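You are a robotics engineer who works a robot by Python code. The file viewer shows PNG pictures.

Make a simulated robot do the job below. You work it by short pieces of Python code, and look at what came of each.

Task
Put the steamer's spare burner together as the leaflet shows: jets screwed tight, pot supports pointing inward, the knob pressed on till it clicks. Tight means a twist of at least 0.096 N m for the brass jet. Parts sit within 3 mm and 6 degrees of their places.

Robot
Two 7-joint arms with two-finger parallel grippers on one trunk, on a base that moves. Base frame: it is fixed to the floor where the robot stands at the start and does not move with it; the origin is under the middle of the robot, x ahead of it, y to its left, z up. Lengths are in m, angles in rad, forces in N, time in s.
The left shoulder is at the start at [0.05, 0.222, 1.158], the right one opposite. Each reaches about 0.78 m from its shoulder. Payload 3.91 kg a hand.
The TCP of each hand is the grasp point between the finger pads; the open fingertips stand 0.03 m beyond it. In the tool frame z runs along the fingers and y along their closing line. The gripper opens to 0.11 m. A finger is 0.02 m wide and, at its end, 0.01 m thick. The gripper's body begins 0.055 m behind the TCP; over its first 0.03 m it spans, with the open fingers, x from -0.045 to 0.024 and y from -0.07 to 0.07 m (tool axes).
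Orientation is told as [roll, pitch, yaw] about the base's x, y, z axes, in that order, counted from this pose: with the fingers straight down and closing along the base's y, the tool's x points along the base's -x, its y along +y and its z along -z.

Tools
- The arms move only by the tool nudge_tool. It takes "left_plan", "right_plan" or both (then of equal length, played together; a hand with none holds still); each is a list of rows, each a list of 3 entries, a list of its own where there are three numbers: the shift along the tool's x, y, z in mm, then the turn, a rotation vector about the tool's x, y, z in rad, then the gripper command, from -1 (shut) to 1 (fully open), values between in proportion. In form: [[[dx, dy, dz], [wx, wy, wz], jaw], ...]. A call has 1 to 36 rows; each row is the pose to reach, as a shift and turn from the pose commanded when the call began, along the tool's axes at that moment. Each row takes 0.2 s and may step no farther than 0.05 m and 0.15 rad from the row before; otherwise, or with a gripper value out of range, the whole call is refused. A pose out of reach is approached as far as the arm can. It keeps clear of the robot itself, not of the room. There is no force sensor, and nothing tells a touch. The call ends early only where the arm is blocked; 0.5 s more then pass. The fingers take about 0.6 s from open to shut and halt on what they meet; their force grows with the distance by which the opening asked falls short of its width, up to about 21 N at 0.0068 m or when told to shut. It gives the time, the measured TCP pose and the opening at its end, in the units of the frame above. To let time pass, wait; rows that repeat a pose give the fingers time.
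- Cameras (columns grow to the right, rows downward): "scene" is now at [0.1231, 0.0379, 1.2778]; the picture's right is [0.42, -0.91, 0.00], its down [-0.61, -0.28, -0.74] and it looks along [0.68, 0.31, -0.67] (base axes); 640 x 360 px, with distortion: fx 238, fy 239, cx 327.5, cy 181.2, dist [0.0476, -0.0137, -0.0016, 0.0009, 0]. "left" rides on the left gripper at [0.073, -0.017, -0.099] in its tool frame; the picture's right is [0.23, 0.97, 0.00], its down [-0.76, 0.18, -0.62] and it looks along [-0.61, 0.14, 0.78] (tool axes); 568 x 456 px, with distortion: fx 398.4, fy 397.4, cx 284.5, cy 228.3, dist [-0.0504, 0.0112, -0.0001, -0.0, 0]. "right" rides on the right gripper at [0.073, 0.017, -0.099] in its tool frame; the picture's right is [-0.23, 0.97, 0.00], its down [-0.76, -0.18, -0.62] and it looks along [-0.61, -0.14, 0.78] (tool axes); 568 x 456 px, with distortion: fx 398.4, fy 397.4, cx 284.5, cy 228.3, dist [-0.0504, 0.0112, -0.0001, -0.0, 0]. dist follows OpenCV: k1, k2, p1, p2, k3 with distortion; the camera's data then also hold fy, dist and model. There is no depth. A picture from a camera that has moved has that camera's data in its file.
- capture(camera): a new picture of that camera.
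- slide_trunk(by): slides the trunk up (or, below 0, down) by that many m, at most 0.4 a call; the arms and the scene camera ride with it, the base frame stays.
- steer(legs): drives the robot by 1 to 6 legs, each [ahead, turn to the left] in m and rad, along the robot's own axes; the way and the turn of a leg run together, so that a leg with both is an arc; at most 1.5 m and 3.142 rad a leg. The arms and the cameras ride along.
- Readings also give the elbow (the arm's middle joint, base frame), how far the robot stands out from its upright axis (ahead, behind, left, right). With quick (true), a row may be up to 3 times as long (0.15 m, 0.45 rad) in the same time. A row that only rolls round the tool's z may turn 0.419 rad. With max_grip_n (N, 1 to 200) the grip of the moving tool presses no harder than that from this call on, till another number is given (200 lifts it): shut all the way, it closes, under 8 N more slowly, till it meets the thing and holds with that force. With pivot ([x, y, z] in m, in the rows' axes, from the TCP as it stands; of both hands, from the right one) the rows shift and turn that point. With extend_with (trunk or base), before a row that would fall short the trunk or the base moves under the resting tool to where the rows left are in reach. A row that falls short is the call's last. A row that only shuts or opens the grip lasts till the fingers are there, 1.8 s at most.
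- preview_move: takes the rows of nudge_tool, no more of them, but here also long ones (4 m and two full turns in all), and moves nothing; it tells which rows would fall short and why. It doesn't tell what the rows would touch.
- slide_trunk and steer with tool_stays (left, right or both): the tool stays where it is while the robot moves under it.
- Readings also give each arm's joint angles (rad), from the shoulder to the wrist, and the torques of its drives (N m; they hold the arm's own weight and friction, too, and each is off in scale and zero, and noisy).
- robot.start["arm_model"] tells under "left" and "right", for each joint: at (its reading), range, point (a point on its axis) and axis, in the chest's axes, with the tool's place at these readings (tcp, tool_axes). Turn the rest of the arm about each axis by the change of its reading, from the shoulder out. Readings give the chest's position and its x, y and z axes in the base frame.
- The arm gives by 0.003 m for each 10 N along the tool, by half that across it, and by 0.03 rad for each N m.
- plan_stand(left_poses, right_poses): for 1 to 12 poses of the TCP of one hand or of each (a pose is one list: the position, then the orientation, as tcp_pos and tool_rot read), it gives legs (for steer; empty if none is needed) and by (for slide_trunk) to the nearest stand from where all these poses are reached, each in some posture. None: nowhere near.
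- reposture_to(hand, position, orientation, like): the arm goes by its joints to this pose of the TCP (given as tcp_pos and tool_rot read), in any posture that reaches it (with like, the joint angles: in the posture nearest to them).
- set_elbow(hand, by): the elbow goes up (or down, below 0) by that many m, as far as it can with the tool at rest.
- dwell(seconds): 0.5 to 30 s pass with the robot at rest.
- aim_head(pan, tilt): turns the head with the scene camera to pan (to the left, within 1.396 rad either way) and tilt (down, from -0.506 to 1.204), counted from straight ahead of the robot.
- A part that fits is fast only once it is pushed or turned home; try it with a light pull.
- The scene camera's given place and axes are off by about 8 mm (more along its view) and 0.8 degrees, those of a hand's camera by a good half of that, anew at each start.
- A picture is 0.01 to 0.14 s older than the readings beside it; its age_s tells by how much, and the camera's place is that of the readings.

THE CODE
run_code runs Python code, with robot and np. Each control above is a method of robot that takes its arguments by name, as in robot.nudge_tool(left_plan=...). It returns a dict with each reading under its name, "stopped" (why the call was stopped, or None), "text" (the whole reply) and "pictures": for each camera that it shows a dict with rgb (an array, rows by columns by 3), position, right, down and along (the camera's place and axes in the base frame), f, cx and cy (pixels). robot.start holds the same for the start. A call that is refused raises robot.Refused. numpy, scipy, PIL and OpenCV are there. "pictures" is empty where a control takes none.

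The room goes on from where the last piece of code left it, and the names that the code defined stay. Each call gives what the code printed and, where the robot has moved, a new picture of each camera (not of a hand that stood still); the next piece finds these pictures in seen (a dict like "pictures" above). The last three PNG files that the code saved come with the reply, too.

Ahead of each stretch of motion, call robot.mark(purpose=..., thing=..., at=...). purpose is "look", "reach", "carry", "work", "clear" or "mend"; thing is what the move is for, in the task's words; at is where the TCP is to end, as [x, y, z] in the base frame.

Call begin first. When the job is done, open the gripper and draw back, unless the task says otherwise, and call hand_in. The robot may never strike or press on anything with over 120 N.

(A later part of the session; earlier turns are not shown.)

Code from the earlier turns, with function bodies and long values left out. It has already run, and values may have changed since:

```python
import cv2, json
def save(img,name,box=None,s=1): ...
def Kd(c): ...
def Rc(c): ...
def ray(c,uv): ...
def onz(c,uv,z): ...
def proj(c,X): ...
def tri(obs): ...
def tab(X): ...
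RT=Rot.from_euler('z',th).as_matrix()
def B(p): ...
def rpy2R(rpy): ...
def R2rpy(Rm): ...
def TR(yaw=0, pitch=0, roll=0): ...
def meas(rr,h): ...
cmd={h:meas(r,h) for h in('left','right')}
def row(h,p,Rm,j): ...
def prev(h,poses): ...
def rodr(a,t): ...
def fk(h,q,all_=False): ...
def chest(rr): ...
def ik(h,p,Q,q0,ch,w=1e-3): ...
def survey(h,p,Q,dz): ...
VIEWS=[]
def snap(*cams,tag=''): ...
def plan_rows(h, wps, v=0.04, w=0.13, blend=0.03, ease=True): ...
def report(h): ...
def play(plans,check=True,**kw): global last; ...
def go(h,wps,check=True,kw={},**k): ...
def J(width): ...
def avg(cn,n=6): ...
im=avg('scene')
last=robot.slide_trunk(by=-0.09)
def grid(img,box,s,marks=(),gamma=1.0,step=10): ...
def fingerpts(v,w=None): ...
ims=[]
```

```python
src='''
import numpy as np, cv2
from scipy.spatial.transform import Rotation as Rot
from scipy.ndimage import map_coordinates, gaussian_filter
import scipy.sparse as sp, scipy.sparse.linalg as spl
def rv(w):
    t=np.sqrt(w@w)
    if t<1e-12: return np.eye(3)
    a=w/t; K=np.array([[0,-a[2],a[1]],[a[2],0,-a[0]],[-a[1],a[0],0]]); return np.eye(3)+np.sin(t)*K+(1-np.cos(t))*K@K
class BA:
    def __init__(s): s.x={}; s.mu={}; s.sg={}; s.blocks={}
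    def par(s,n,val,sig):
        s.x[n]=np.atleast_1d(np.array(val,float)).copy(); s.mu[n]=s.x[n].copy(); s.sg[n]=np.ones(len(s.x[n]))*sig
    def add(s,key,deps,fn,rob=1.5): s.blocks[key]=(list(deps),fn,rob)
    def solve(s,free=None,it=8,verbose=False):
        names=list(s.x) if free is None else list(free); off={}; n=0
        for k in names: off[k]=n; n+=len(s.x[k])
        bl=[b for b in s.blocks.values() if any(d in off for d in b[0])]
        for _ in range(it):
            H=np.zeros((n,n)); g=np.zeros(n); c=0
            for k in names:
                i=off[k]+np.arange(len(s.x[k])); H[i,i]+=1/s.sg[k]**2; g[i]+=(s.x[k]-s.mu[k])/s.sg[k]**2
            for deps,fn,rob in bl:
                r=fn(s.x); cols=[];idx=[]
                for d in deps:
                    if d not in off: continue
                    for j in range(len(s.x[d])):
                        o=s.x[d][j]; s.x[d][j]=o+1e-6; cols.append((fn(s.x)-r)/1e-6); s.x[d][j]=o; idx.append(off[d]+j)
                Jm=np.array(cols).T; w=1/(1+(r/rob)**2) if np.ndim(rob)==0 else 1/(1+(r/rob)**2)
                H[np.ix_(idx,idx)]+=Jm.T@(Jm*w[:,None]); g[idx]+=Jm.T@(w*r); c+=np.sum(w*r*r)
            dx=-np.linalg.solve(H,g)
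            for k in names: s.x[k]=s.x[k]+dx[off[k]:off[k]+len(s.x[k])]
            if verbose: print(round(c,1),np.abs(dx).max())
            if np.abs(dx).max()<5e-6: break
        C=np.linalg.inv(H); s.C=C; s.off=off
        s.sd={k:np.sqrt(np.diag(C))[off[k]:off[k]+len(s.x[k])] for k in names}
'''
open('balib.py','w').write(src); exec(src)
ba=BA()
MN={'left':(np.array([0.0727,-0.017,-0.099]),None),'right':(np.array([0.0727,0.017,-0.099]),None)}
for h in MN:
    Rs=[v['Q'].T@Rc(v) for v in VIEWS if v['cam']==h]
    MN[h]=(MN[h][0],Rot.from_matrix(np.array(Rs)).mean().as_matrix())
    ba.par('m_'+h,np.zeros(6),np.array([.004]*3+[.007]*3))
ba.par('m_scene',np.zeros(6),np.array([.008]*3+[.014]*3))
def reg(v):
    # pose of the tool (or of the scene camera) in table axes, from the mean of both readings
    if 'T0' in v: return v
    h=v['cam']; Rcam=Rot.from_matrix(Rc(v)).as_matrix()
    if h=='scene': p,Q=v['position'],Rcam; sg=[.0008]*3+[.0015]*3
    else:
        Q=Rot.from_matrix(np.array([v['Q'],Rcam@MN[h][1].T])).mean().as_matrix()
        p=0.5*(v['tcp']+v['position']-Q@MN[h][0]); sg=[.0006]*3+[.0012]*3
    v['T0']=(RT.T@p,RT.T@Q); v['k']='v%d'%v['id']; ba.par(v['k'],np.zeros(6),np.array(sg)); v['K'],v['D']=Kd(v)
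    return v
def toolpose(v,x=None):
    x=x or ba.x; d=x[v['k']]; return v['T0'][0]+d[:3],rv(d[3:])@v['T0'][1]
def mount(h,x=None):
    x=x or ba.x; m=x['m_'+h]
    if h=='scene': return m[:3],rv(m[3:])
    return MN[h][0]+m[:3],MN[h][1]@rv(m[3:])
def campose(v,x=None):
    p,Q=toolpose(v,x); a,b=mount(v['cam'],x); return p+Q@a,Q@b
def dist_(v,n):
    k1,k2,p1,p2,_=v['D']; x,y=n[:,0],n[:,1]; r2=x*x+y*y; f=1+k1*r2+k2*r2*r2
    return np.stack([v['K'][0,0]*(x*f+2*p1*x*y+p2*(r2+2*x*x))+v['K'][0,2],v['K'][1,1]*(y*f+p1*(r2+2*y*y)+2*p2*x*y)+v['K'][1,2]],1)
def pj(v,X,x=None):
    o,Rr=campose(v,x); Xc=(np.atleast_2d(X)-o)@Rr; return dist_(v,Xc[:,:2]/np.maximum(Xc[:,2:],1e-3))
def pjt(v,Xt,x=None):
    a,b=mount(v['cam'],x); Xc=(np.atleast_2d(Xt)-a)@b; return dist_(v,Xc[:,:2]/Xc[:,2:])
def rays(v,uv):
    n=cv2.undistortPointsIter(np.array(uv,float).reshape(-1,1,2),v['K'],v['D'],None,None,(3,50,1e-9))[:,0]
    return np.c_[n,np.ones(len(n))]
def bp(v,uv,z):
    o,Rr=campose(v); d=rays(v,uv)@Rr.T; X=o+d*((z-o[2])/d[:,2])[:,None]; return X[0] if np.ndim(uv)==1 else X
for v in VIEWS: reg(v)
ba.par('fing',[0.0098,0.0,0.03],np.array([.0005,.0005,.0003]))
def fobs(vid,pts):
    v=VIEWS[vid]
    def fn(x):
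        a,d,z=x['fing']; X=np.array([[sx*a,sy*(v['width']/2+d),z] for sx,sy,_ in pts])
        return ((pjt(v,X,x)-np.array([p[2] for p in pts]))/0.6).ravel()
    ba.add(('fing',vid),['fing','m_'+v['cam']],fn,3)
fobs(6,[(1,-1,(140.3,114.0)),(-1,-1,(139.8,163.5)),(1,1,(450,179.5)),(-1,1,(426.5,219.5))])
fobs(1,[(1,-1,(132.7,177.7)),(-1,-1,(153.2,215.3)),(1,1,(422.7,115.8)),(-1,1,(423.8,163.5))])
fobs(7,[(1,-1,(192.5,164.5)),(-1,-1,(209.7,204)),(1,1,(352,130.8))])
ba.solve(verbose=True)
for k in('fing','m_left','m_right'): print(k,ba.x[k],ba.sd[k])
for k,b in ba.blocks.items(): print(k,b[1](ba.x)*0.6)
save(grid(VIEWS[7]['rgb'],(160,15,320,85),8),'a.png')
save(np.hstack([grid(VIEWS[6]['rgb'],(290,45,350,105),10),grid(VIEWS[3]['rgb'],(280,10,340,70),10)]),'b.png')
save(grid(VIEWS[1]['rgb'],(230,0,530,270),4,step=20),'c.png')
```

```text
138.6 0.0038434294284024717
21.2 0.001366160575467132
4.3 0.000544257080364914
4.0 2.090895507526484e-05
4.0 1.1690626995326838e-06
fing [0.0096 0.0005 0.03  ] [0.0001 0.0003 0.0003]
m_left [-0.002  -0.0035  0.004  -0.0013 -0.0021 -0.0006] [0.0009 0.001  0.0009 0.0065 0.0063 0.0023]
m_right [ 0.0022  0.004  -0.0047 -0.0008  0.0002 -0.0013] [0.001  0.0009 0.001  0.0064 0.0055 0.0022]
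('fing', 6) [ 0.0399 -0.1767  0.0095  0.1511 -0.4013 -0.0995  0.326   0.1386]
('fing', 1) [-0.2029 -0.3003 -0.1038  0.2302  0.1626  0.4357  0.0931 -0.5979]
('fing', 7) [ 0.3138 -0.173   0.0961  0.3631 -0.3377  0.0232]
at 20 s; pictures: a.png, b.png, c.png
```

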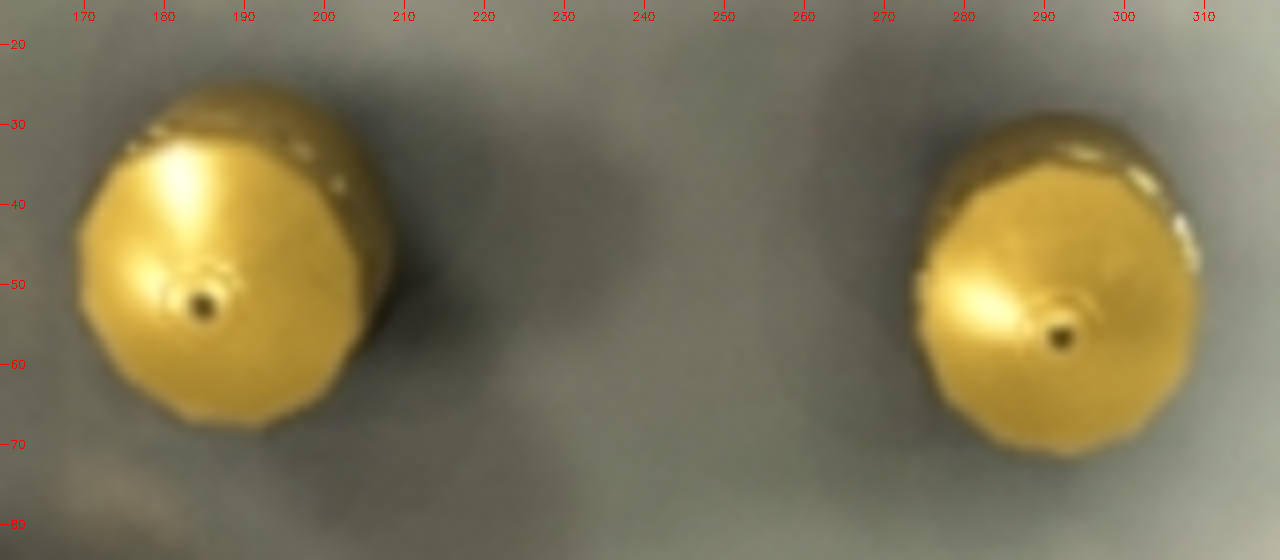

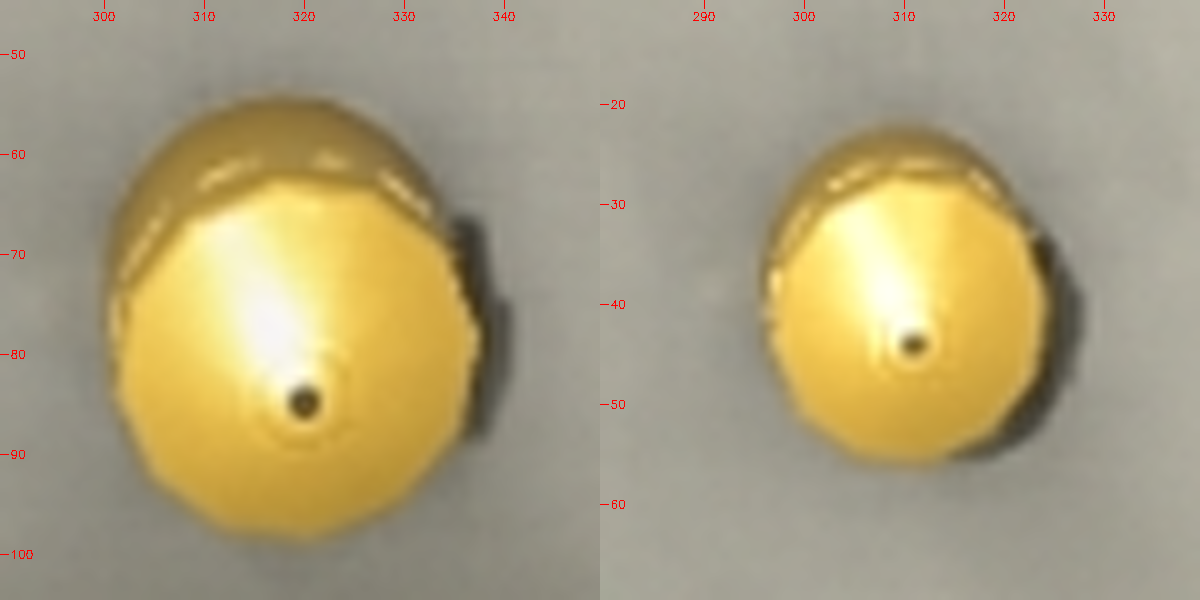

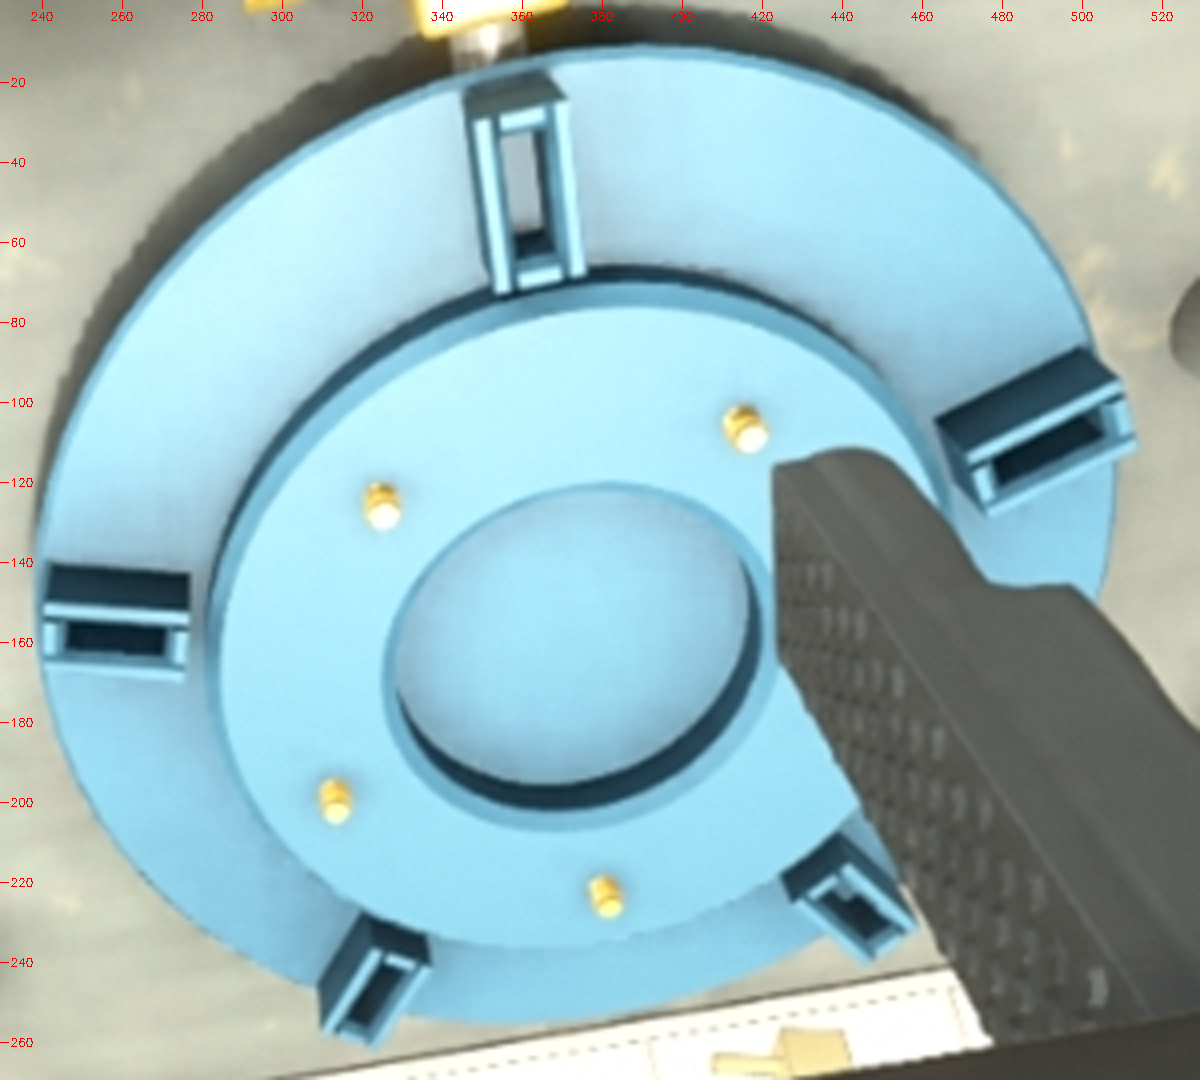

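```python
OBJ={}
def addobj(n,typ,uv): OBJ[n]=typ; ba.par(n,uv,0.05)
for n,uv in dict(jR1=(.642,-.10),jR2=(.626,-.16),jR3=(.65,-.356),jL1=(.70,.54),jL2=(.813,.506)).items(): addobj(n,'jet',uv)
for n,uv in dict(tR1=(.589,-.081),tR2=(.542,-.147),tR3=(.626,-.30),tL1=(.658,.296),tL2=(.82,.58)).items(): addobj(n,'tube',uv)
for n,uv in dict(cR=(.663,-.22),cL1=(.60,.527),cL2=(.556,.413),cL3=(.638,.394),cL4=(.819,.432)).items(): addobj(n,'cap',uv)
for i,vv in enumerate((.573,.51,.447,.383,.318)): addobj('r%d'%(i+1),'ring',(.777,vv))
addobj('knob','knob',(.53,-.366))
# shared sizes: [z, radius]
for n,val in dict(jet_or=(.82,0),jet_rim=(.816,.009),tube_o=(.845,.015),tube_i=(.845,.0105),cap_top=(.825,.02),ring_o=(.81,.014),ring_i=(.81,.010),knob_top=(.83,.018),stud_top=(.85,.0035),spin_top=(.85,.003)).items(): ba.par(n,val,np.array([.03,.005]))
ba.par('body',[.69,.12,0.0],np.array([.05,.05,.2])); ba.par('rs',[.07],.02); addobj('spin','spin',(.517,.124))
TOP=dict(jet='jet_or',tube='tube_o',cap='cap_top',ring='ring_o',knob='knob_top',stud='stud_top',spin='spin_top')
for k in range(5): OBJ['s%d'%k]='stud'   # s0 far, s1 far left, s2 near left, s3 near right, s4 far right
def ctr(n,x=None):
    x=x or ba.x
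    if OBJ[n]=='stud':
        a=x['body'][2]+int(n[1])*2*np.pi/5; return x['body'][:2]+x['rs'][0]*np.array([np.cos(a),np.sin(a)])
    return x[n][:2]
def dep(n): return ['body','rs'] if OBJ[n]=='stud' else [n]
def pobs(vid,n,uv,sig=1.5,dim=None):
    v=reg(VIEWS[vid]); t=dim or TOP[OBJ[n]]
    ba.add(('p',vid,n),dep(n)+[t,v['k'],'m_'+v['cam']],lambda x:(pj(v,np.r_[ctr(n,x),x[t][0]],x)[0]-uv)/sig,3)
rough={0:dict(tL1=(239.5,211),cL2=(378,138.5),cL3=(328,204),jL1=(431,261),r5=(247,272),r4=(293,281),r3=(339,289),r2=(383,296),r1=(425,302),s1=(126,242),s2=(4,157),spin=(46,42)),
1:dict(tR2=(68,76),tR1=(154,108.5),cR=(76,186),s3=(325.3,128),s2=(416.5,108.5),s4=(313.3,202),s0=(381.5,226),tL1=(563,93),r5=(549,180)),
3:dict(jL1=(311,44),jL2=(177.3,114),tL2=(232.5,174),r1=(265.5,132),r2=(211,79.3),r3=(147,19),cL4=(92,49.5)),
4:dict(jR1=(291.3,24),jR2=(209.5,20.7),jR3=(18.5,108.3),tR3=(44.5,69.7),cR=(158,81),s4=(501.5,90.7)),
6:dict(jL1=(320,84.8),jL2=(148.5,169),tL2=(219.5,245),r1=(261,188),r2=(191,127),r3=(104,49),cL4=(35,92)),
7:dict(jR1=(292.2,56.6),jR2=(184.9,52.8),cR=(123,125),s4=(565,145)),
5:dict(tL1=(241,163.5),tR1=(417,192),tR2=(457,212.5),tR3=(519,177.5),tL2=(147,117),cL1=(128,190.5),cL2=(174.5,208),cL3=(201,174),cL4=(205,120.5),cR=(470,170),knob=(572,221)),
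8:dict(tL1=(226,133),tR1=(432,162),tR2=(481,184.5),tR3=(553,146),tL2=(121,84),cL1=(94,162),cL2=(147,182),cL3=(180,145),cL4=(188,90),cR=(492,140),knob=(618,195))}
for vid,d in rough.items():
    for n,uv in d.items(): pobs(vid,n,np.array(uv))
ba.solve(it=15)
def show(keys=None):
    for k in keys or ba.x:
        if k in ba.sd: print(k,ba.x[k],'+-',ba.sd[k])
        else: print(k,ba.x[k])
show()
print({k:np.round(b[1](ba.x)*1.5,1).tolist() for k,b in ba.blocks.items() if k[0]=='p' and np.abs(b[1](ba.x)).max()>1})
```

```text
m_left [-0.0023 -0.0046  0.004  -0.0009  0.0043  0.0003] +- [0.0006 0.0006 0.0008 0.0038 0.0038 0.002 ]
m_right [ 0.0024  0.0041 -0.0047 -0.0021 -0.0003 -0.0008] +- [0.0007 0.0006 0.0009 0.0042 0.0037 0.0019]
m_scene [ 0.0025  0.0125 -0.0025  0.0031 -0.0182  0.0013] +- [0.0038 0.0037 0.0019 0.0076 0.0054 0.0031]
v0 [-0.0001  0.0002  0.0001  0.0004  0.0001  0.0003] +- [0.0006 0.0006 0.0006 0.0012 0.0012 0.0012]
v1 [-0.0001  0.0002  0.0001  0.0002  0.     -0.0001] +- [0.0006 0.0006 0.0006 0.0012 0.0012 0.0012]
v2 [0. 0. 0. 0. 0. 0.] +- [0.0008 0.0008 0.0008 0.0015 0.0015 0.0015]
v3 [ 0.0004  0.      0.0002  0.     -0.0004 -0.    ] +- [0.0005 0.0005 0.0006 0.0012 0.0012 0.0012]
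v4 [-0.0001 -0.0003 -0.0001 -0.0002  0.0001 -0.0002] +- [0.0005 0.0005 0.0006 0.0012 0.0012 0.0012]
v5 [ 0.0001  0.     -0.      0.0001 -0.0003  0.    ] +- [0.0007 0.0007 0.0007 0.0014 0.0014 0.0014]
v6 [-0.0003 -0.0004 -0.0004 -0.0003  0.0003  0.    ] +- [0.0005 0.0005 0.0006 0.0012 0.0012 0.0012]
v7 [ 0.0003  0.0002  0.      0.0001 -0.0002  0.0001] +- [0.0005 0.0005 0.0006 0.0012 0.0012 0.0012]
v8 [-0.0002 -0.     -0.      0.0001  0.0002  0.0001] +- [0.0007 0.0007 0.0007 0.0014 0.0014 0.0014]
fing [0.0096 0.0006 0.03  ] +- [0.0001 0.0003 0.0003]
jR1 [ 0.6234 -0.0905] +- [0.0014 0.001 ]
jR2 [ 0.6061 -0.1528] +- [0.0013 0.0015]
jR3 [ 0.6325 -0.345 ] +- [0.0019 0.0038]
jL1 [0.682  0.5505] +- [0.0012 0.0014]
jL2 [0.8031 0.5163] +- [0.0026 0.0012]
tR1 [ 0.5675 -0.0723] +- [0.0018 0.002 ]
tR2 [ 0.5214 -0.1356] +- [0.0016 0.0024]
tR3 [ 0.6033 -0.2819] +- [0.0015 0.0027]
tL1 [0.6369 0.2999] +- [0.0021 0.0016]
tL2 [0.7961 0.579 ] +- [0.0022 0.0017]
cR [ 0.6371 -0.2062] +- [0.0015 0.002 ]
cL1 [0.5797 0.5306] +- [0.0036 0.0039]
cL2 [0.5365 0.4155] +- [0.002 0.002]
cL3 [0.6224 0.3917] +- [0.0026 0.002 ]
cL4 [0.803  0.4389] +- [0.0021 0.0011]
r1 [0.7606 0.5809] +- [0.0017 0.0015]
r2 [0.761  0.5171] +- [0.0017 0.0011]
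r3 [0.761  0.4526] +- [0.0016 0.0011]
r4 [0.7617 0.3889] +- [0.0037 0.0024]
r5 [0.7598 0.3262] +- [0.0028 0.0018]
knob [ 0.5193 -0.356 ] +- [0.0085 0.0167]
jet_or [0.82 0.  ] +- [0.0037 0.005 ]
jet_rim [0.816 0.009] +- [0.03  0.005]
tube_o [0.8504 0.015 ] +- [0.0029 0.005 ]
tube_i [0.845  0.0105] +- [0.03  0.005]
cap_top [0.8309 0.02  ] +- [0.003 0.005]
ring_o [0.815 0.014] +- [0.0028 0.005 ]
ring_i [0.81 0.01] +- [0.03  0.005]
knob_top [0.8255 0.018 ] +- [0.0139 0.005 ]
stud_top [0.8675 0.0035] +- [0.002 0.005]
spin_top [0.8496 0.003 ] +- [0.0282 0.005 ]
body [0.6709 0.1213 0.0079] +- [0.0014 0.001  0.0097]
rs [0.0703] +- [0.0006]
spin [0.5107 0.1218] +- [0.0101 0.014 ]
{('p', 0, 'jL1'): [2.0, 0.5], ('p', 0, 's2'): [91.1, 15.7]}
at 20 s; pictures: none, as the robot has not moved
```

```python
del ba.blocks[('p',0,'s2')]; pobs(0,'s3',np.array((4,157.)))
def handmask(v):
    # True where the own gripper hides the room
    m=np.zeros(v['rgb'].shape[:2],np.uint8)
    if v['cam']=='scene': return m>0
    w=v['width']/2
    for s in(-1,1):
        for (z0,z1,t) in((.031,.008,.012),(.009,-.04,.020)):
            X=np.array([[x,s*(w+y),z] for x in(-.011,.011) for y in(-.001,t) for z in(z0,z1)])
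            cv2.fillConvexPoly(m,cv2.convexHull(pjt(v,X).astype(np.int32)),1)
    poly=[(0,320),(568,244),(568,456),(0,456)] if v['cam']=='right' else [(0,268),(568,350),(568,456),(0,456)]
    cv2.fillPoly(m,[np.array(poly,np.int32)],1)
    return m>0
def edges(v,P2,N2,rng=2.5,thr=4,sign=0,mask=True,sm=0.6):
    im=v.get('sm')
    if im is None: im=v['sm']=gaussian_filter(v['rgb'].astype(np.float32),(sm,sm,0))
    if 'mask' not in v: v['mask']=handmask(v)
    H,W=im.shape[:2]; ts=np.arange(-rng-.5,rng+.51,0.25); out=[];idx=[]
    for i,(p,n) in enumerate(zip(P2,N2)):
        if not(rng+2<p[0]<W-rng-3 and rng+2<p[1]<H-rng-3): continue
        if mask and v['mask'][int(p[1]),int(p[0])]: continue
        pts=p+ts[:,None]*n
        pr=np.stack([map_coordinates(im[:,:,c],[pts[:,1],pts[:,0]],order=1) for c in range(3)],1)
        d=(pr[4:]-pr[:-4]); g=np.linalg.norm(d,axis=1)/np.sqrt(3) if sign==0 else sign*d.mean(1)
        j=int(np.argmax(g))
        if j==0 or j==len(g)-1 or g[j]<thr: continue
        lo=j;hi=j
        while lo>0 and g[lo-1]>0.6*g[j]: lo-=1
        while hi<len(g)-1 and g[hi+1]>0.6*g[j]: hi+=1
        w=g[lo:hi+1]-0.6*g[j]; t=(ts[2:-2][lo:hi+1]*w).sum()/w.sum()
        out.append(p+t*n); idx.append(i)
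    return np.array(out).reshape(-1,2),np.array(idx,int)
def circ(c,z,r,a): return np.c_[c[0]+r*np.cos(a),c[1]+r*np.sin(a),np.full(len(a),z)]
def cobs(vid,n,t,rng=2.0,N=32,sign=0,thr=4,arc=None,sig=0.35,cfun=None,deps=None):
    v=reg(VIEWS[vid]); z,r=ba.x[t]; cf=cfun or (lambda x:ctr(n,x)); c=cf(ba.x)
    o,Rr=campose(v); key=('c',vid,n,t); ba.blocks.pop(key,None)
    if (np.r_[c,z]-o)@Rr[:,2]<0.03: return 0
    a=np.linspace(0,2*np.pi,N,endpoint=False)
    if arc is not None:   # angles counted from the direction toward the camera
        a=np.arctan2(*(o[:2]-c)[::-1])+np.linspace(arc[0],arc[1],N)
    P2=pj(v,circ(c,z,r,a)); T2=pj(v,circ(c,z,r,a+1e-3))-P2; N2=np.c_[T2[:,1],-T2[:,0]]; N2/=np.linalg.norm(N2,axis=1)[:,None]
    N2*=np.sign(np.sum(N2*(pj(v,circ(c,z,r*1.01,a))-P2),1))[:,None]
    E,i=edges(v,P2,N2,rng,thr,sign)
    if len(i)<N*0.3: return 0
    a=a[i];N2=N2[i]; s=sig*np.sqrt(len(i)/6)
    ba.add(key,(deps or dep(n))+[t,v['k'],'m_'+v['cam']],lambda x:np.sum((pj(v,circ(cf(x),*x[t],a))-E)*N2,1)/s,0.5/s)
    v.setdefault('E',{})[key]=E
    return len(i)
def dot(v,uv,rad=3):
    g=gaussian_filter(v['rgb'][:,:,:2].astype(float).mean(2),0.5); x,y=np.round(uv).astype(int)
    if not(rad+3<x<g.shape[1]-rad-4 and rad+3<y<g.shape[0]-rad-4): return None
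    w=g[y-rad:y+rad+1,x-rad:x+rad+1]; j,i=np.unravel_index(np.argmin(w),w.shape); x+=i-rad;y+=j-rad
    w=g[y-2:y+3,x-2:x+3]; top=np.percentile(w,60); 
    if top-w.min()<20: return None
    w=np.clip(top-w-0.25*(top-w.min()),0,None); yy,xx=np.mgrid[-2:3,-2:3]
    return np.array([x+(w*xx).sum()/w.sum(),y+(w*yy).sum()/w.sum()])
def overlay(vid,box=None,s=2,extra=(),names=None,gamma=1.0):
    v=VIEWS[vid]; mk=[]; a=np.linspace(0,2*np.pi,24,endpoint=False); o,Rr=campose(v)
    for n,typ in OBJ.items():
        if names is not None and n not in names: continue
        for t in CIRC.get(typ,[]):
            z,r=ba.x[t]
            if (np.r_[ctr(n),z]-o)@Rr[:,2]>0.5*np.linalg.norm(np.r_[ctr(n),z]-o): mk+=[(p[0],p[1],(255,0,255)) for p in pj(v,circ(ctr(n),z,r,a[::2] if r<0.005 else a) if r>0 else np.r_[ctr(n),z])]
    mk+=list(extra); H,W=v['rgb'].shape[:2]
    box=box or (0,0,W,H); box=(max(0,int(box[0])),max(0,int(box[1])),min(W,int(box[2])),min(H,int(box[3])))
    return grid(v['rgb'],box,s,mk,gamma,step=10 if s>=5 else 40 if s<3 else 20)
CIRC=dict(jet=['jet_or','jet_rim'],tube=['tube_o','tube_i'],cap=['cap_top'],ring=['ring_o','ring_i'],knob=['knob_top'],stud=['stud_top'],spin=['spin_top'])
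ba.x['tube_i'][0]=ba.x['tube_o'][0]; ba.x['ring_i'][0]=ba.x['ring_o'][0]
ba.solve(free=[k for k in ba.x if k not in('tube_i','ring_i')])
save(overlay(6,(0,0,360,290),3.5),'a.png'); save(overlay(4,(0,0,568,200),2.5),'b.png'); save(overlay(0,(0,0,568,340),2.5),'c.png')
```

```text
at 20 s; pictures: a.png, b.png, c.png
```

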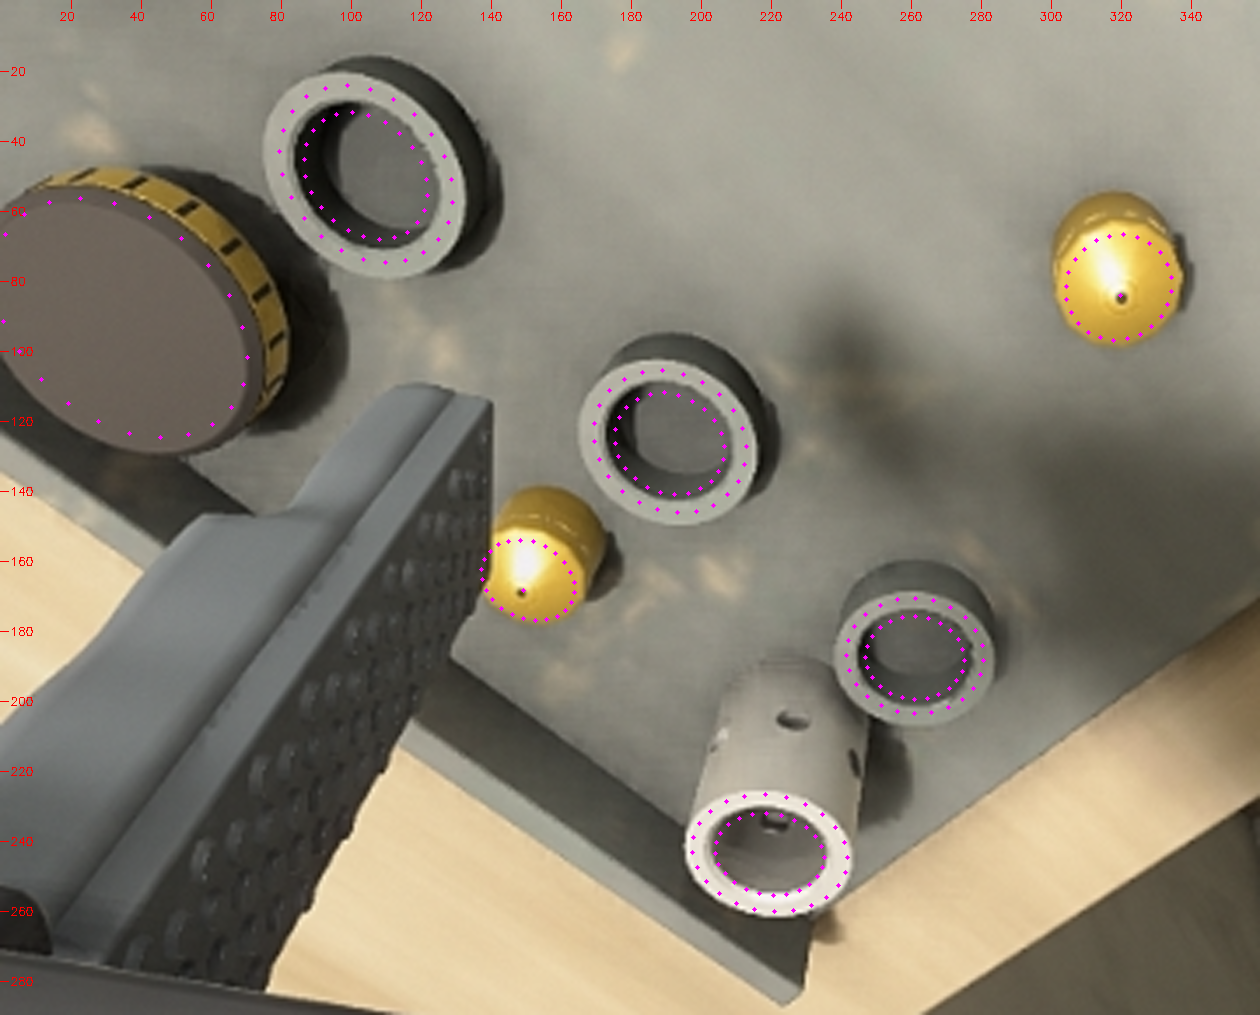

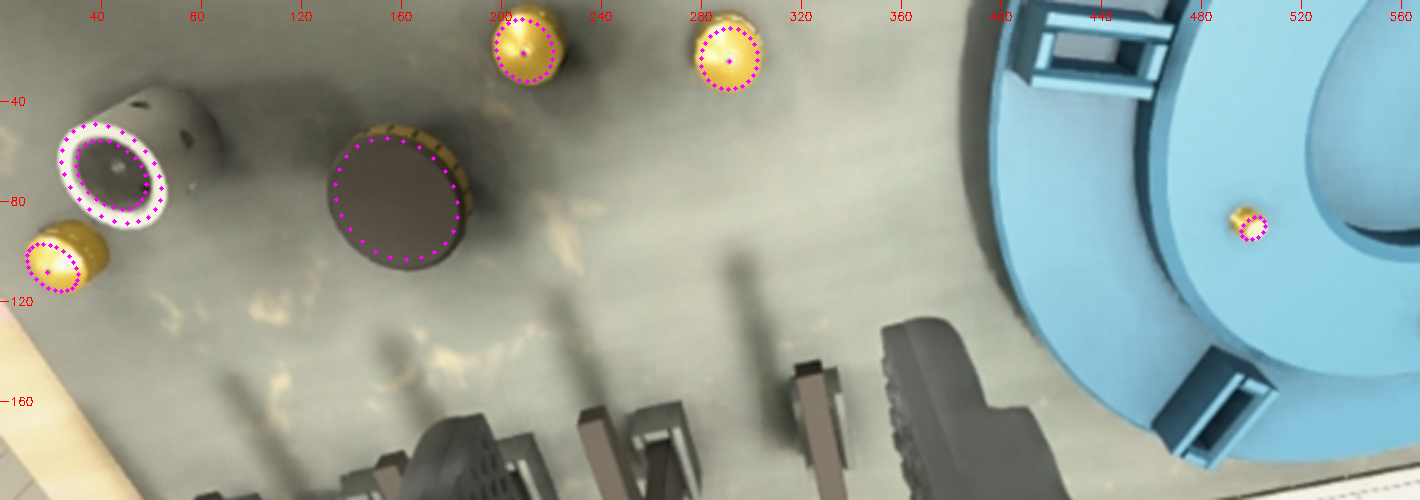

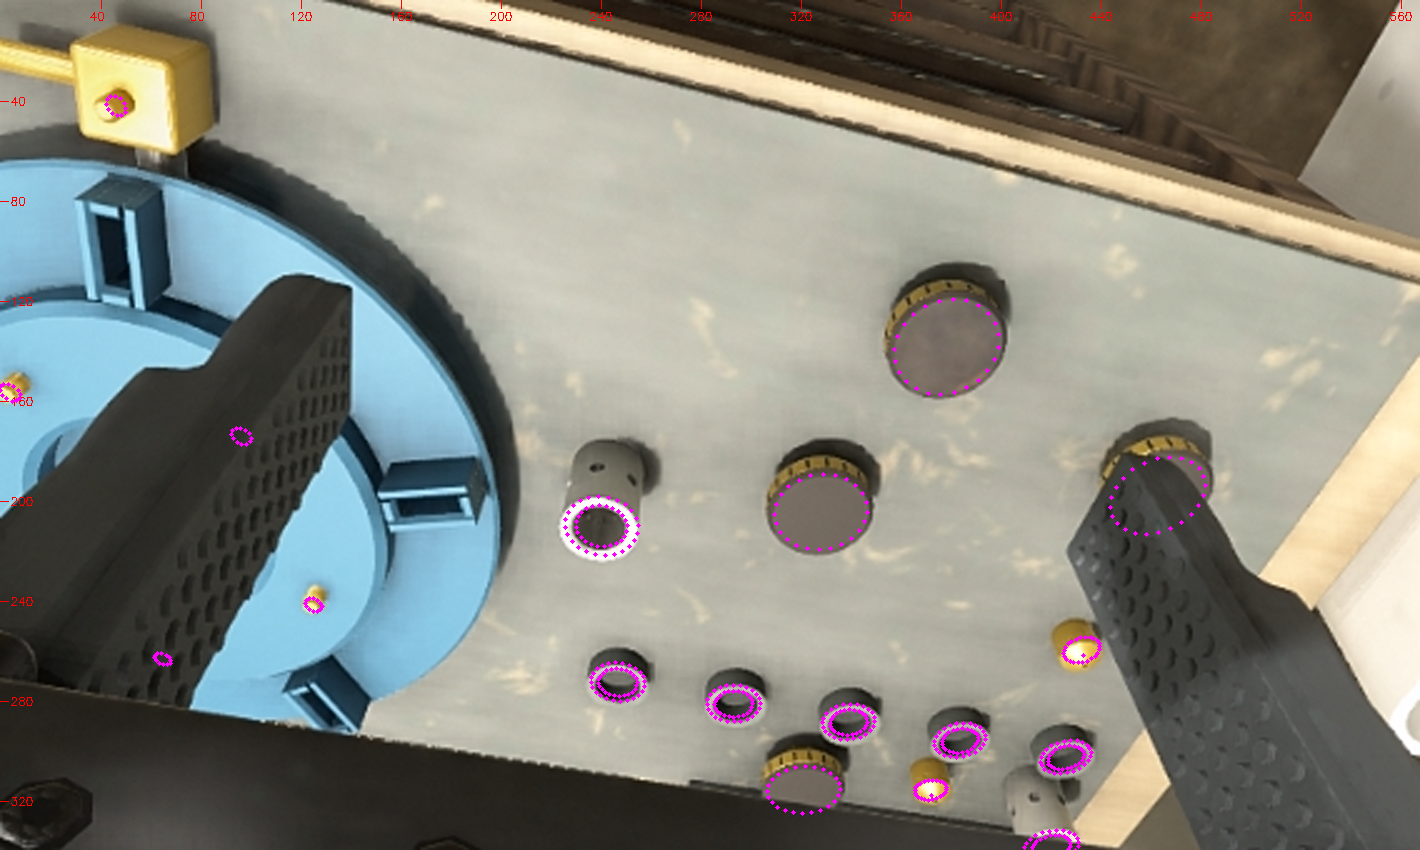

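```python
ba.x['tube_o'][1]=.0162; ba.x['tube_i'][:]=(ba.x['tube_o'][0],.0113); ba.x['ring_o'][1]=.0163; ba.x['ring_i'][:]=(ba.x['ring_o'][0],.0115); ba.x['cap_top'][1]=.022; ba.x['jet_rim'][:]=(ba.x['jet_or'][0]-.006,.0102)
def auto(vid,names=None,rng=2.0):
    v=reg(VIEWS[vid]); hand=v['cam']!='scene'; o,Rr=campose(v)
    for n,typ in OBJ.items():
        if names is not None and n not in names: continue
        if n in MOVED: continue
        X=np.r_[ctr(n),ba.x[TOP[typ]][0]] if typ in TOP else np.r_[ctr(n),.85]
        if (X-o)@Rr[:,2]<0.55*np.linalg.norm(X-o): continue
        if typ=='tube': cobs(vid,n,'tube_o',rng,sign=-1); cobs(vid,n,'tube_i',rng,sign=1)
        if typ=='ring' and hand: cobs(vid,n,'ring_o',rng,sign=-1); cobs(vid,n,'ring_i',rng,sign=1)
        if typ=='cap': cobs(vid,n,'cap_top',rng)
        if typ=='knob': cobs(vid,n,'knob_top',rng)
        if typ=='jet' and hand:
            if 'mask' not in v: v['mask']=handmask(v)
            p=pj(v,X)[0]; d=dot(v,p)
            if d is not None and not v['mask'][int(p[1]),int(p[0])] and np.linalg.norm(X-o)<0.42: pobs(vid,n,d,0.3); cobs(vid,n,'jet_rim',rng,arc=(1.7,4.6),N=16,sig=.6)
        if typ=='stud' and hand: cobs(vid,n,'stud_top',min(rng,1.5),N=12,arc=(1.5,4.8),sig=.4)
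        if typ=='body':
            for t in CIRC['body']: cobs(vid,n,t,rng,N=60,sig=.4)
MOVED=set()
for k in range(2):
    for vid in (0,1,3,4,5,6,7,8): auto(vid)
    ba.solve()
show(['m_left','m_right','m_scene','jet_or','jet_rim','tube_o','tube_i','cap_top','ring_o','ring_i','knob_top','stud_top','body','rs'])
v=VIEWS[1]
for z in(.855,.858,.861):
    for nm,pts in dict(inner=[(381,122.5),(328,167),(368,203)],innerch=[(381,119.8),(325,167),(368,207.3)],outer=[(388,76.3),(284.5,165),(365,236.3)]).items():
        print(z,nm,np.linalg.norm(bp(v,pts,z)[:,:2]-ba.x['body'][:2],axis=1))
for z in(.83,.835,.84,.845): print(z,np.linalg.norm(bp(v,[(392,13.5),(239.5,150),(360,255),(508.5,122)],z)[:,:2]-ba.x['body'][:2],axis=1))
save(np.hstack([overlay(7,(535,120,568,165),14),overlay(4,(485,70,518,115),14)]),'a.png')
save(overlay(6,(130,130,300,280),7),'b.png')
```

```text
m_left [-0.0021 -0.0047  0.0041 -0.0025  0.0051  0.    ] +- [0.0005 0.0003 0.0007 0.002  0.0019 0.0013]
m_right [ 0.0027  0.0038 -0.0045 -0.0039  0.0015  0.0014] +- [0.0005 0.0003 0.0008 0.0024 0.0017 0.0012]
m_scene [ 0.0036  0.0133 -0.0018  0.0071 -0.019   0.0004] +- [0.001  0.0011 0.001  0.0021 0.0016 0.0014]
jet_or [0.8293 0.    ] +- [0.0015 0.005 ]
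jet_rim [0.8228 0.0102] +- [0.0016 0.0001]
tube_o [0.8528 0.0162] +- [0.001  0.0001]
tube_i [0.8517 0.011 ] +- [0.0011 0.0001]
cap_top [0.832  0.0229] +- [0.0011 0.0001]
ring_o [0.82  0.016] +- [0.0011 0.0001]
ring_i [0.8191 0.0116] +- [0.0011 0.0001]
knob_top [0.8344 0.0177] +- [0.0027 0.0002]
stud_top [0.868  0.0035] +- [0.0011 0.0001]
body [0.6723 0.1217 0.0023] +- [0.0006 0.0004 0.0021]
rs [0.07] +- [0.0002]
0.855 inner [0.0459 0.0464 0.0464]
0.855 innerch [0.0486 0.0494 0.0522]
0.855 outer [0.089  0.0903 0.0934]
0.858 inner [0.0472 0.0468 0.0444]
0.858 innerch [0.0499 0.0498 0.05  ]
0.858 outer [0.0899 0.0903 0.0909]
0.861 inner [0.0486 0.0472 0.0423]
0.861 innerch [0.0512 0.0501 0.0479]
0.861 outer [0.0909 0.0904 0.0884]
0.83 [0.1348 0.1375 0.1457 0.142 ]
0.835 [0.1356 0.137  0.141  0.1397]
0.84 [0.1365 0.1365 0.1364 0.1374]
0.845 [0.1374 0.1361 0.1318 0.1352]
at 20 s; pictures: a.png, b.png
```

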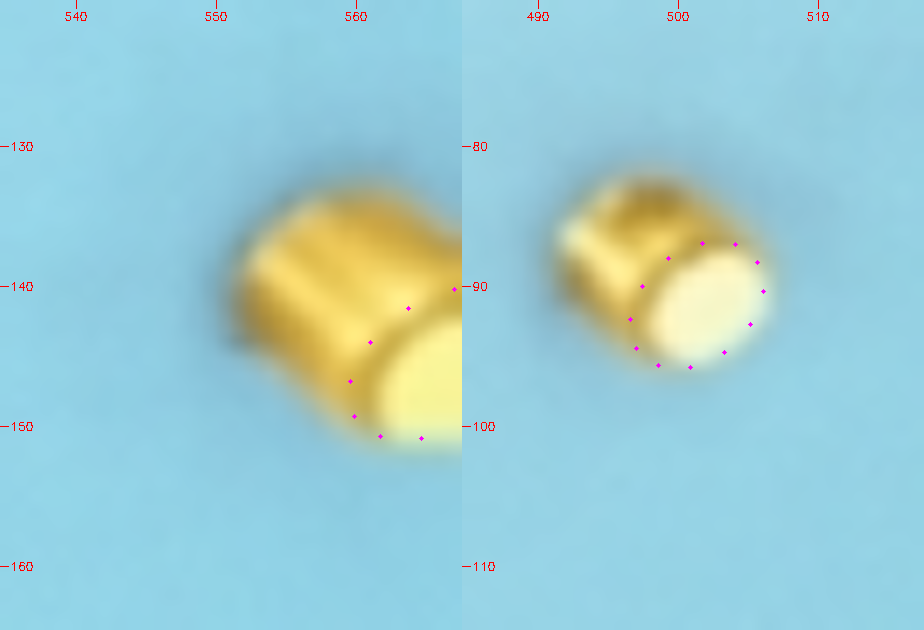

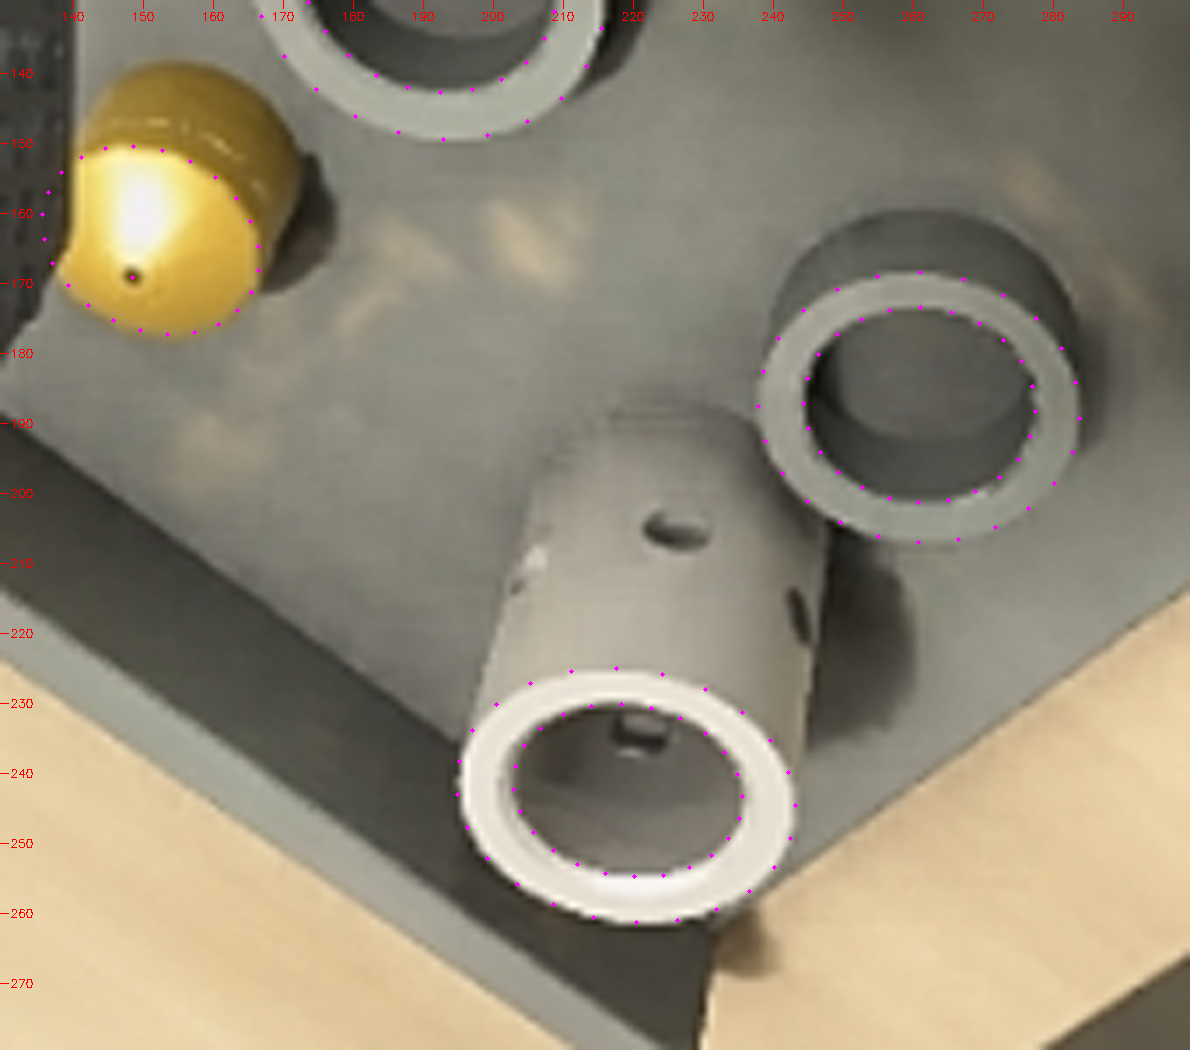

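```python
OBJ['body']='body'
for n,val in dict(b_o=(.8583,.0903),b_i=(.8583,.050),b_p=(.8402,.1365),jet_b=(.808,.0102),ring_b=(.808,.016),tube_b=(.808,.0162),stud_b=(.8583,.0036)).items(): ba.par(n,val,np.array([.03,.005]))
CIRC['body']=['b_o','b_i','b_p']
ba.sg['jet_b'][1]=ba.sg['ring_b'][1]=ba.sg['tube_b'][1]=0.0002; ba.sg['stud_b'][1]=0.0003
for k in range(3):
    for vid in (0,1,4,7,5,8): auto(vid,['body'],2.0)
    for vid,ns in ((6,['jL1','jL2']),(3,['jL1','jL2']),(7,['jR1','jR2']),(4,['jR3']),(0,['jL1','jL2']),(1,['jR1','jR2'])):
        for n in ns: cobs(vid,n,'jet_b',2.5,arc=(-1,1),N=12)
    for vid,ns in ((6,['r1','r2']),(3,['r1','r2']),(0,['r5','r4','r3','r2'])):
        for n in ns: cobs(vid,n,'ring_b',3,arc=(-1,1),N=12)
    for vid,ns in ((0,['tL1']),(1,['tR1','tR2'])):
        for n in ns: cobs(vid,n,'tube_b',3,arc=(-1,1),N=12)
    for vid,ns in ((7,['s4']),(4,['s4']),(1,['s0','s2','s3','s4'])):
        for n in ns: cobs(vid,n,'stud_b',1.5,arc=(-1,1),N=8)
    ba.solve()
show(['m_left','m_right','m_scene','jet_or','jet_rim','jet_b','ring_b','tube_b','tube_o','cap_top','stud_top','stud_b','b_o','b_i','b_p','body','rs','jR1','jL1'])
CIRC['jet']=['jet_or','jet_rim','jet_b']
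save(overlay(7,(160,10,568,260),3.4),'a.png')
save(overlay(1,(30,0,568,280),2.6),'b.png')
```

```text
m_left [-0.0021 -0.0047  0.0042 -0.0026  0.0049 -0.    ] +- [0.0004 0.0003 0.0007 0.0018 0.0017 0.0012]
m_right [ 0.0026  0.0037 -0.0045 -0.0037  0.0018  0.0016] +- [0.0005 0.0003 0.0008 0.0019 0.0015 0.0011]
m_scene [ 0.0036  0.0133 -0.0017  0.0069 -0.0191  0.0005] +- [0.0009 0.001  0.001  0.0019 0.0015 0.0013]
jet_or [0.8305 0.    ] +- [0.001 0.005]
jet_rim [0.8239 0.0102] +- [0.0011 0.0001]
jet_b [0.8067 0.0103] +- [0.001  0.0001]
ring_b [0.807  0.0159] +- [0.0011 0.0001]
tube_b [0.8073 0.0162] +- [0.0012 0.0002]
tube_o [0.8528 0.0162] +- [0.001  0.0001]
cap_top [0.832  0.0229] +- [0.001  0.0001]
stud_top [0.8681 0.0035] +- [0.001  0.0001]
stud_b [0.8598 0.0037] +- [0.001  0.0002]
b_o [0.8591 0.0901] +- [0.001  0.0002]
b_i [0.8589 0.0499] +- [0.001  0.0001]
b_p [0.8387 0.138 ] +- [0.001  0.0002]
body [0.6722 0.1217 0.0027] +- [0.0006 0.0003 0.0016]
rs [0.0701] +- [0.0001]
jR1 [ 0.6215 -0.0898] +- [0.0006 0.0005]
jL1 [0.6804 0.548 ] +- [0.0006 0.0006]
at 20 s; pictures: a.png, b.png
```

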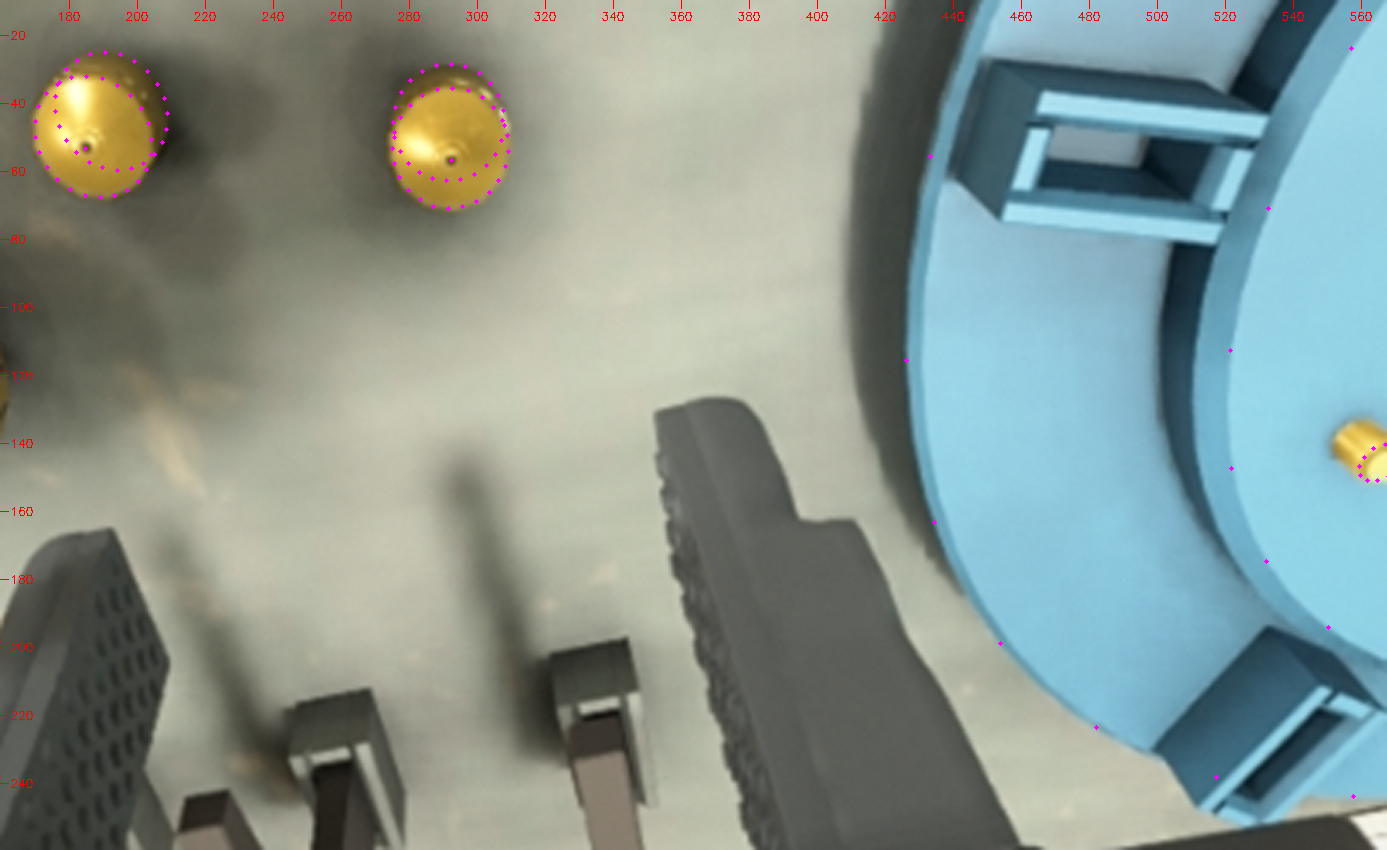

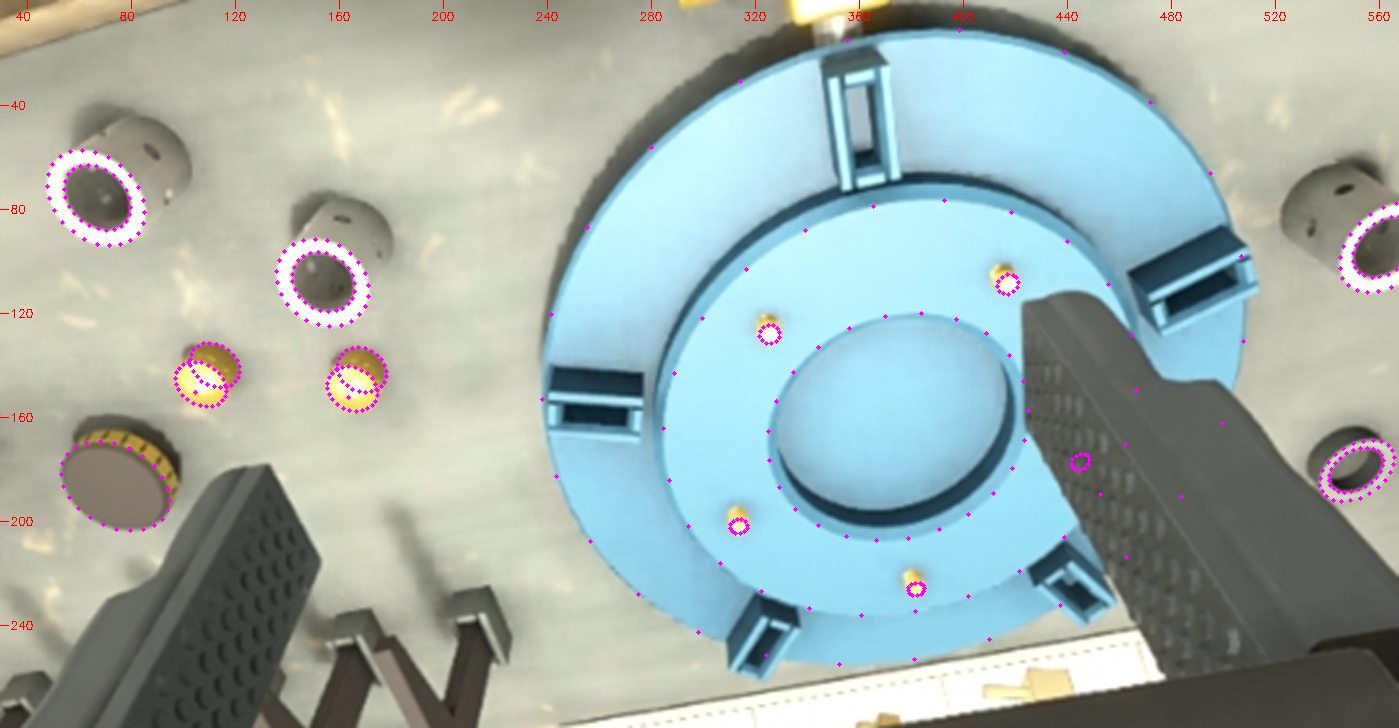

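```python
def look(h,names=None,tag='',rng=(5,2.5,1.5),full=False):
    v=reg(snap(h,tag=tag))
    for g in rng:
        auto(v['id'],names,g); ba.solve(free=[v['k']])
    if full:
        ba.solve(); auto(v['id'],names,1.5); ba.solve()
    p,Q=toolpose(v)
    print('view',v['id'],'pose',p,'d',np.round(ba.x[v['k']]*1000,1),'sd',np.round(ba.sd[v['k']]*1000,1),'vs cmd',np.round((p-RT.T@cmd[h][0])*1000,1),np.round(Rot.from_matrix(Q@(RT.T@cmd[h][1]).T).as_rotvec(),4))
    return v
def sync(v):
    p,Q=toolpose(v); cmd[v['cam']]=(RT@p,RT@Q)
sync(VIEWS[7]); sync(VIEWS[6])
c=ctr('jR1')
robot.mark(purpose="reach",thing="brass jet",at=list(B((c[0],c[1],0.841))))
go('right',[((c[0],c[1],0.875),TR(0),J(0.040))],v=0.03)
v=look('right',tag='pre jR1',full=True); print(ctr('jR1'))
save(overlay(v['id'],(0,0,568,330),2.4),'a.png')
```

```text
right t 21.5 tcp [ 0.6206 -0.0911  0.8746] err mm [-0.9 -1.3 -0.4] rot err [0.003 0.006 0.003] w 0.0403 
   q [1.525, 0.836, -1.534, 1.878, -1.592, 1.583, -2.096] tq [13.42, 0.01, 5.36, 0.23, 0.29, -0.04, 0.03] chest z 1.0706 stopped None
view 9 pose [ 0.6201 -0.09    0.8732] d [ 0.4  0.6 -0.1  0.4  0.   0.4] sd [0.4 0.3 0.4 1.1 1.2 0.9] vs cmd [-1.4 -0.1 -1.8] [0.0034 0.0048 0.0033]
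[ 0.6213 -0.0901]
at 22 s; pictures: scene, right, a.png
```

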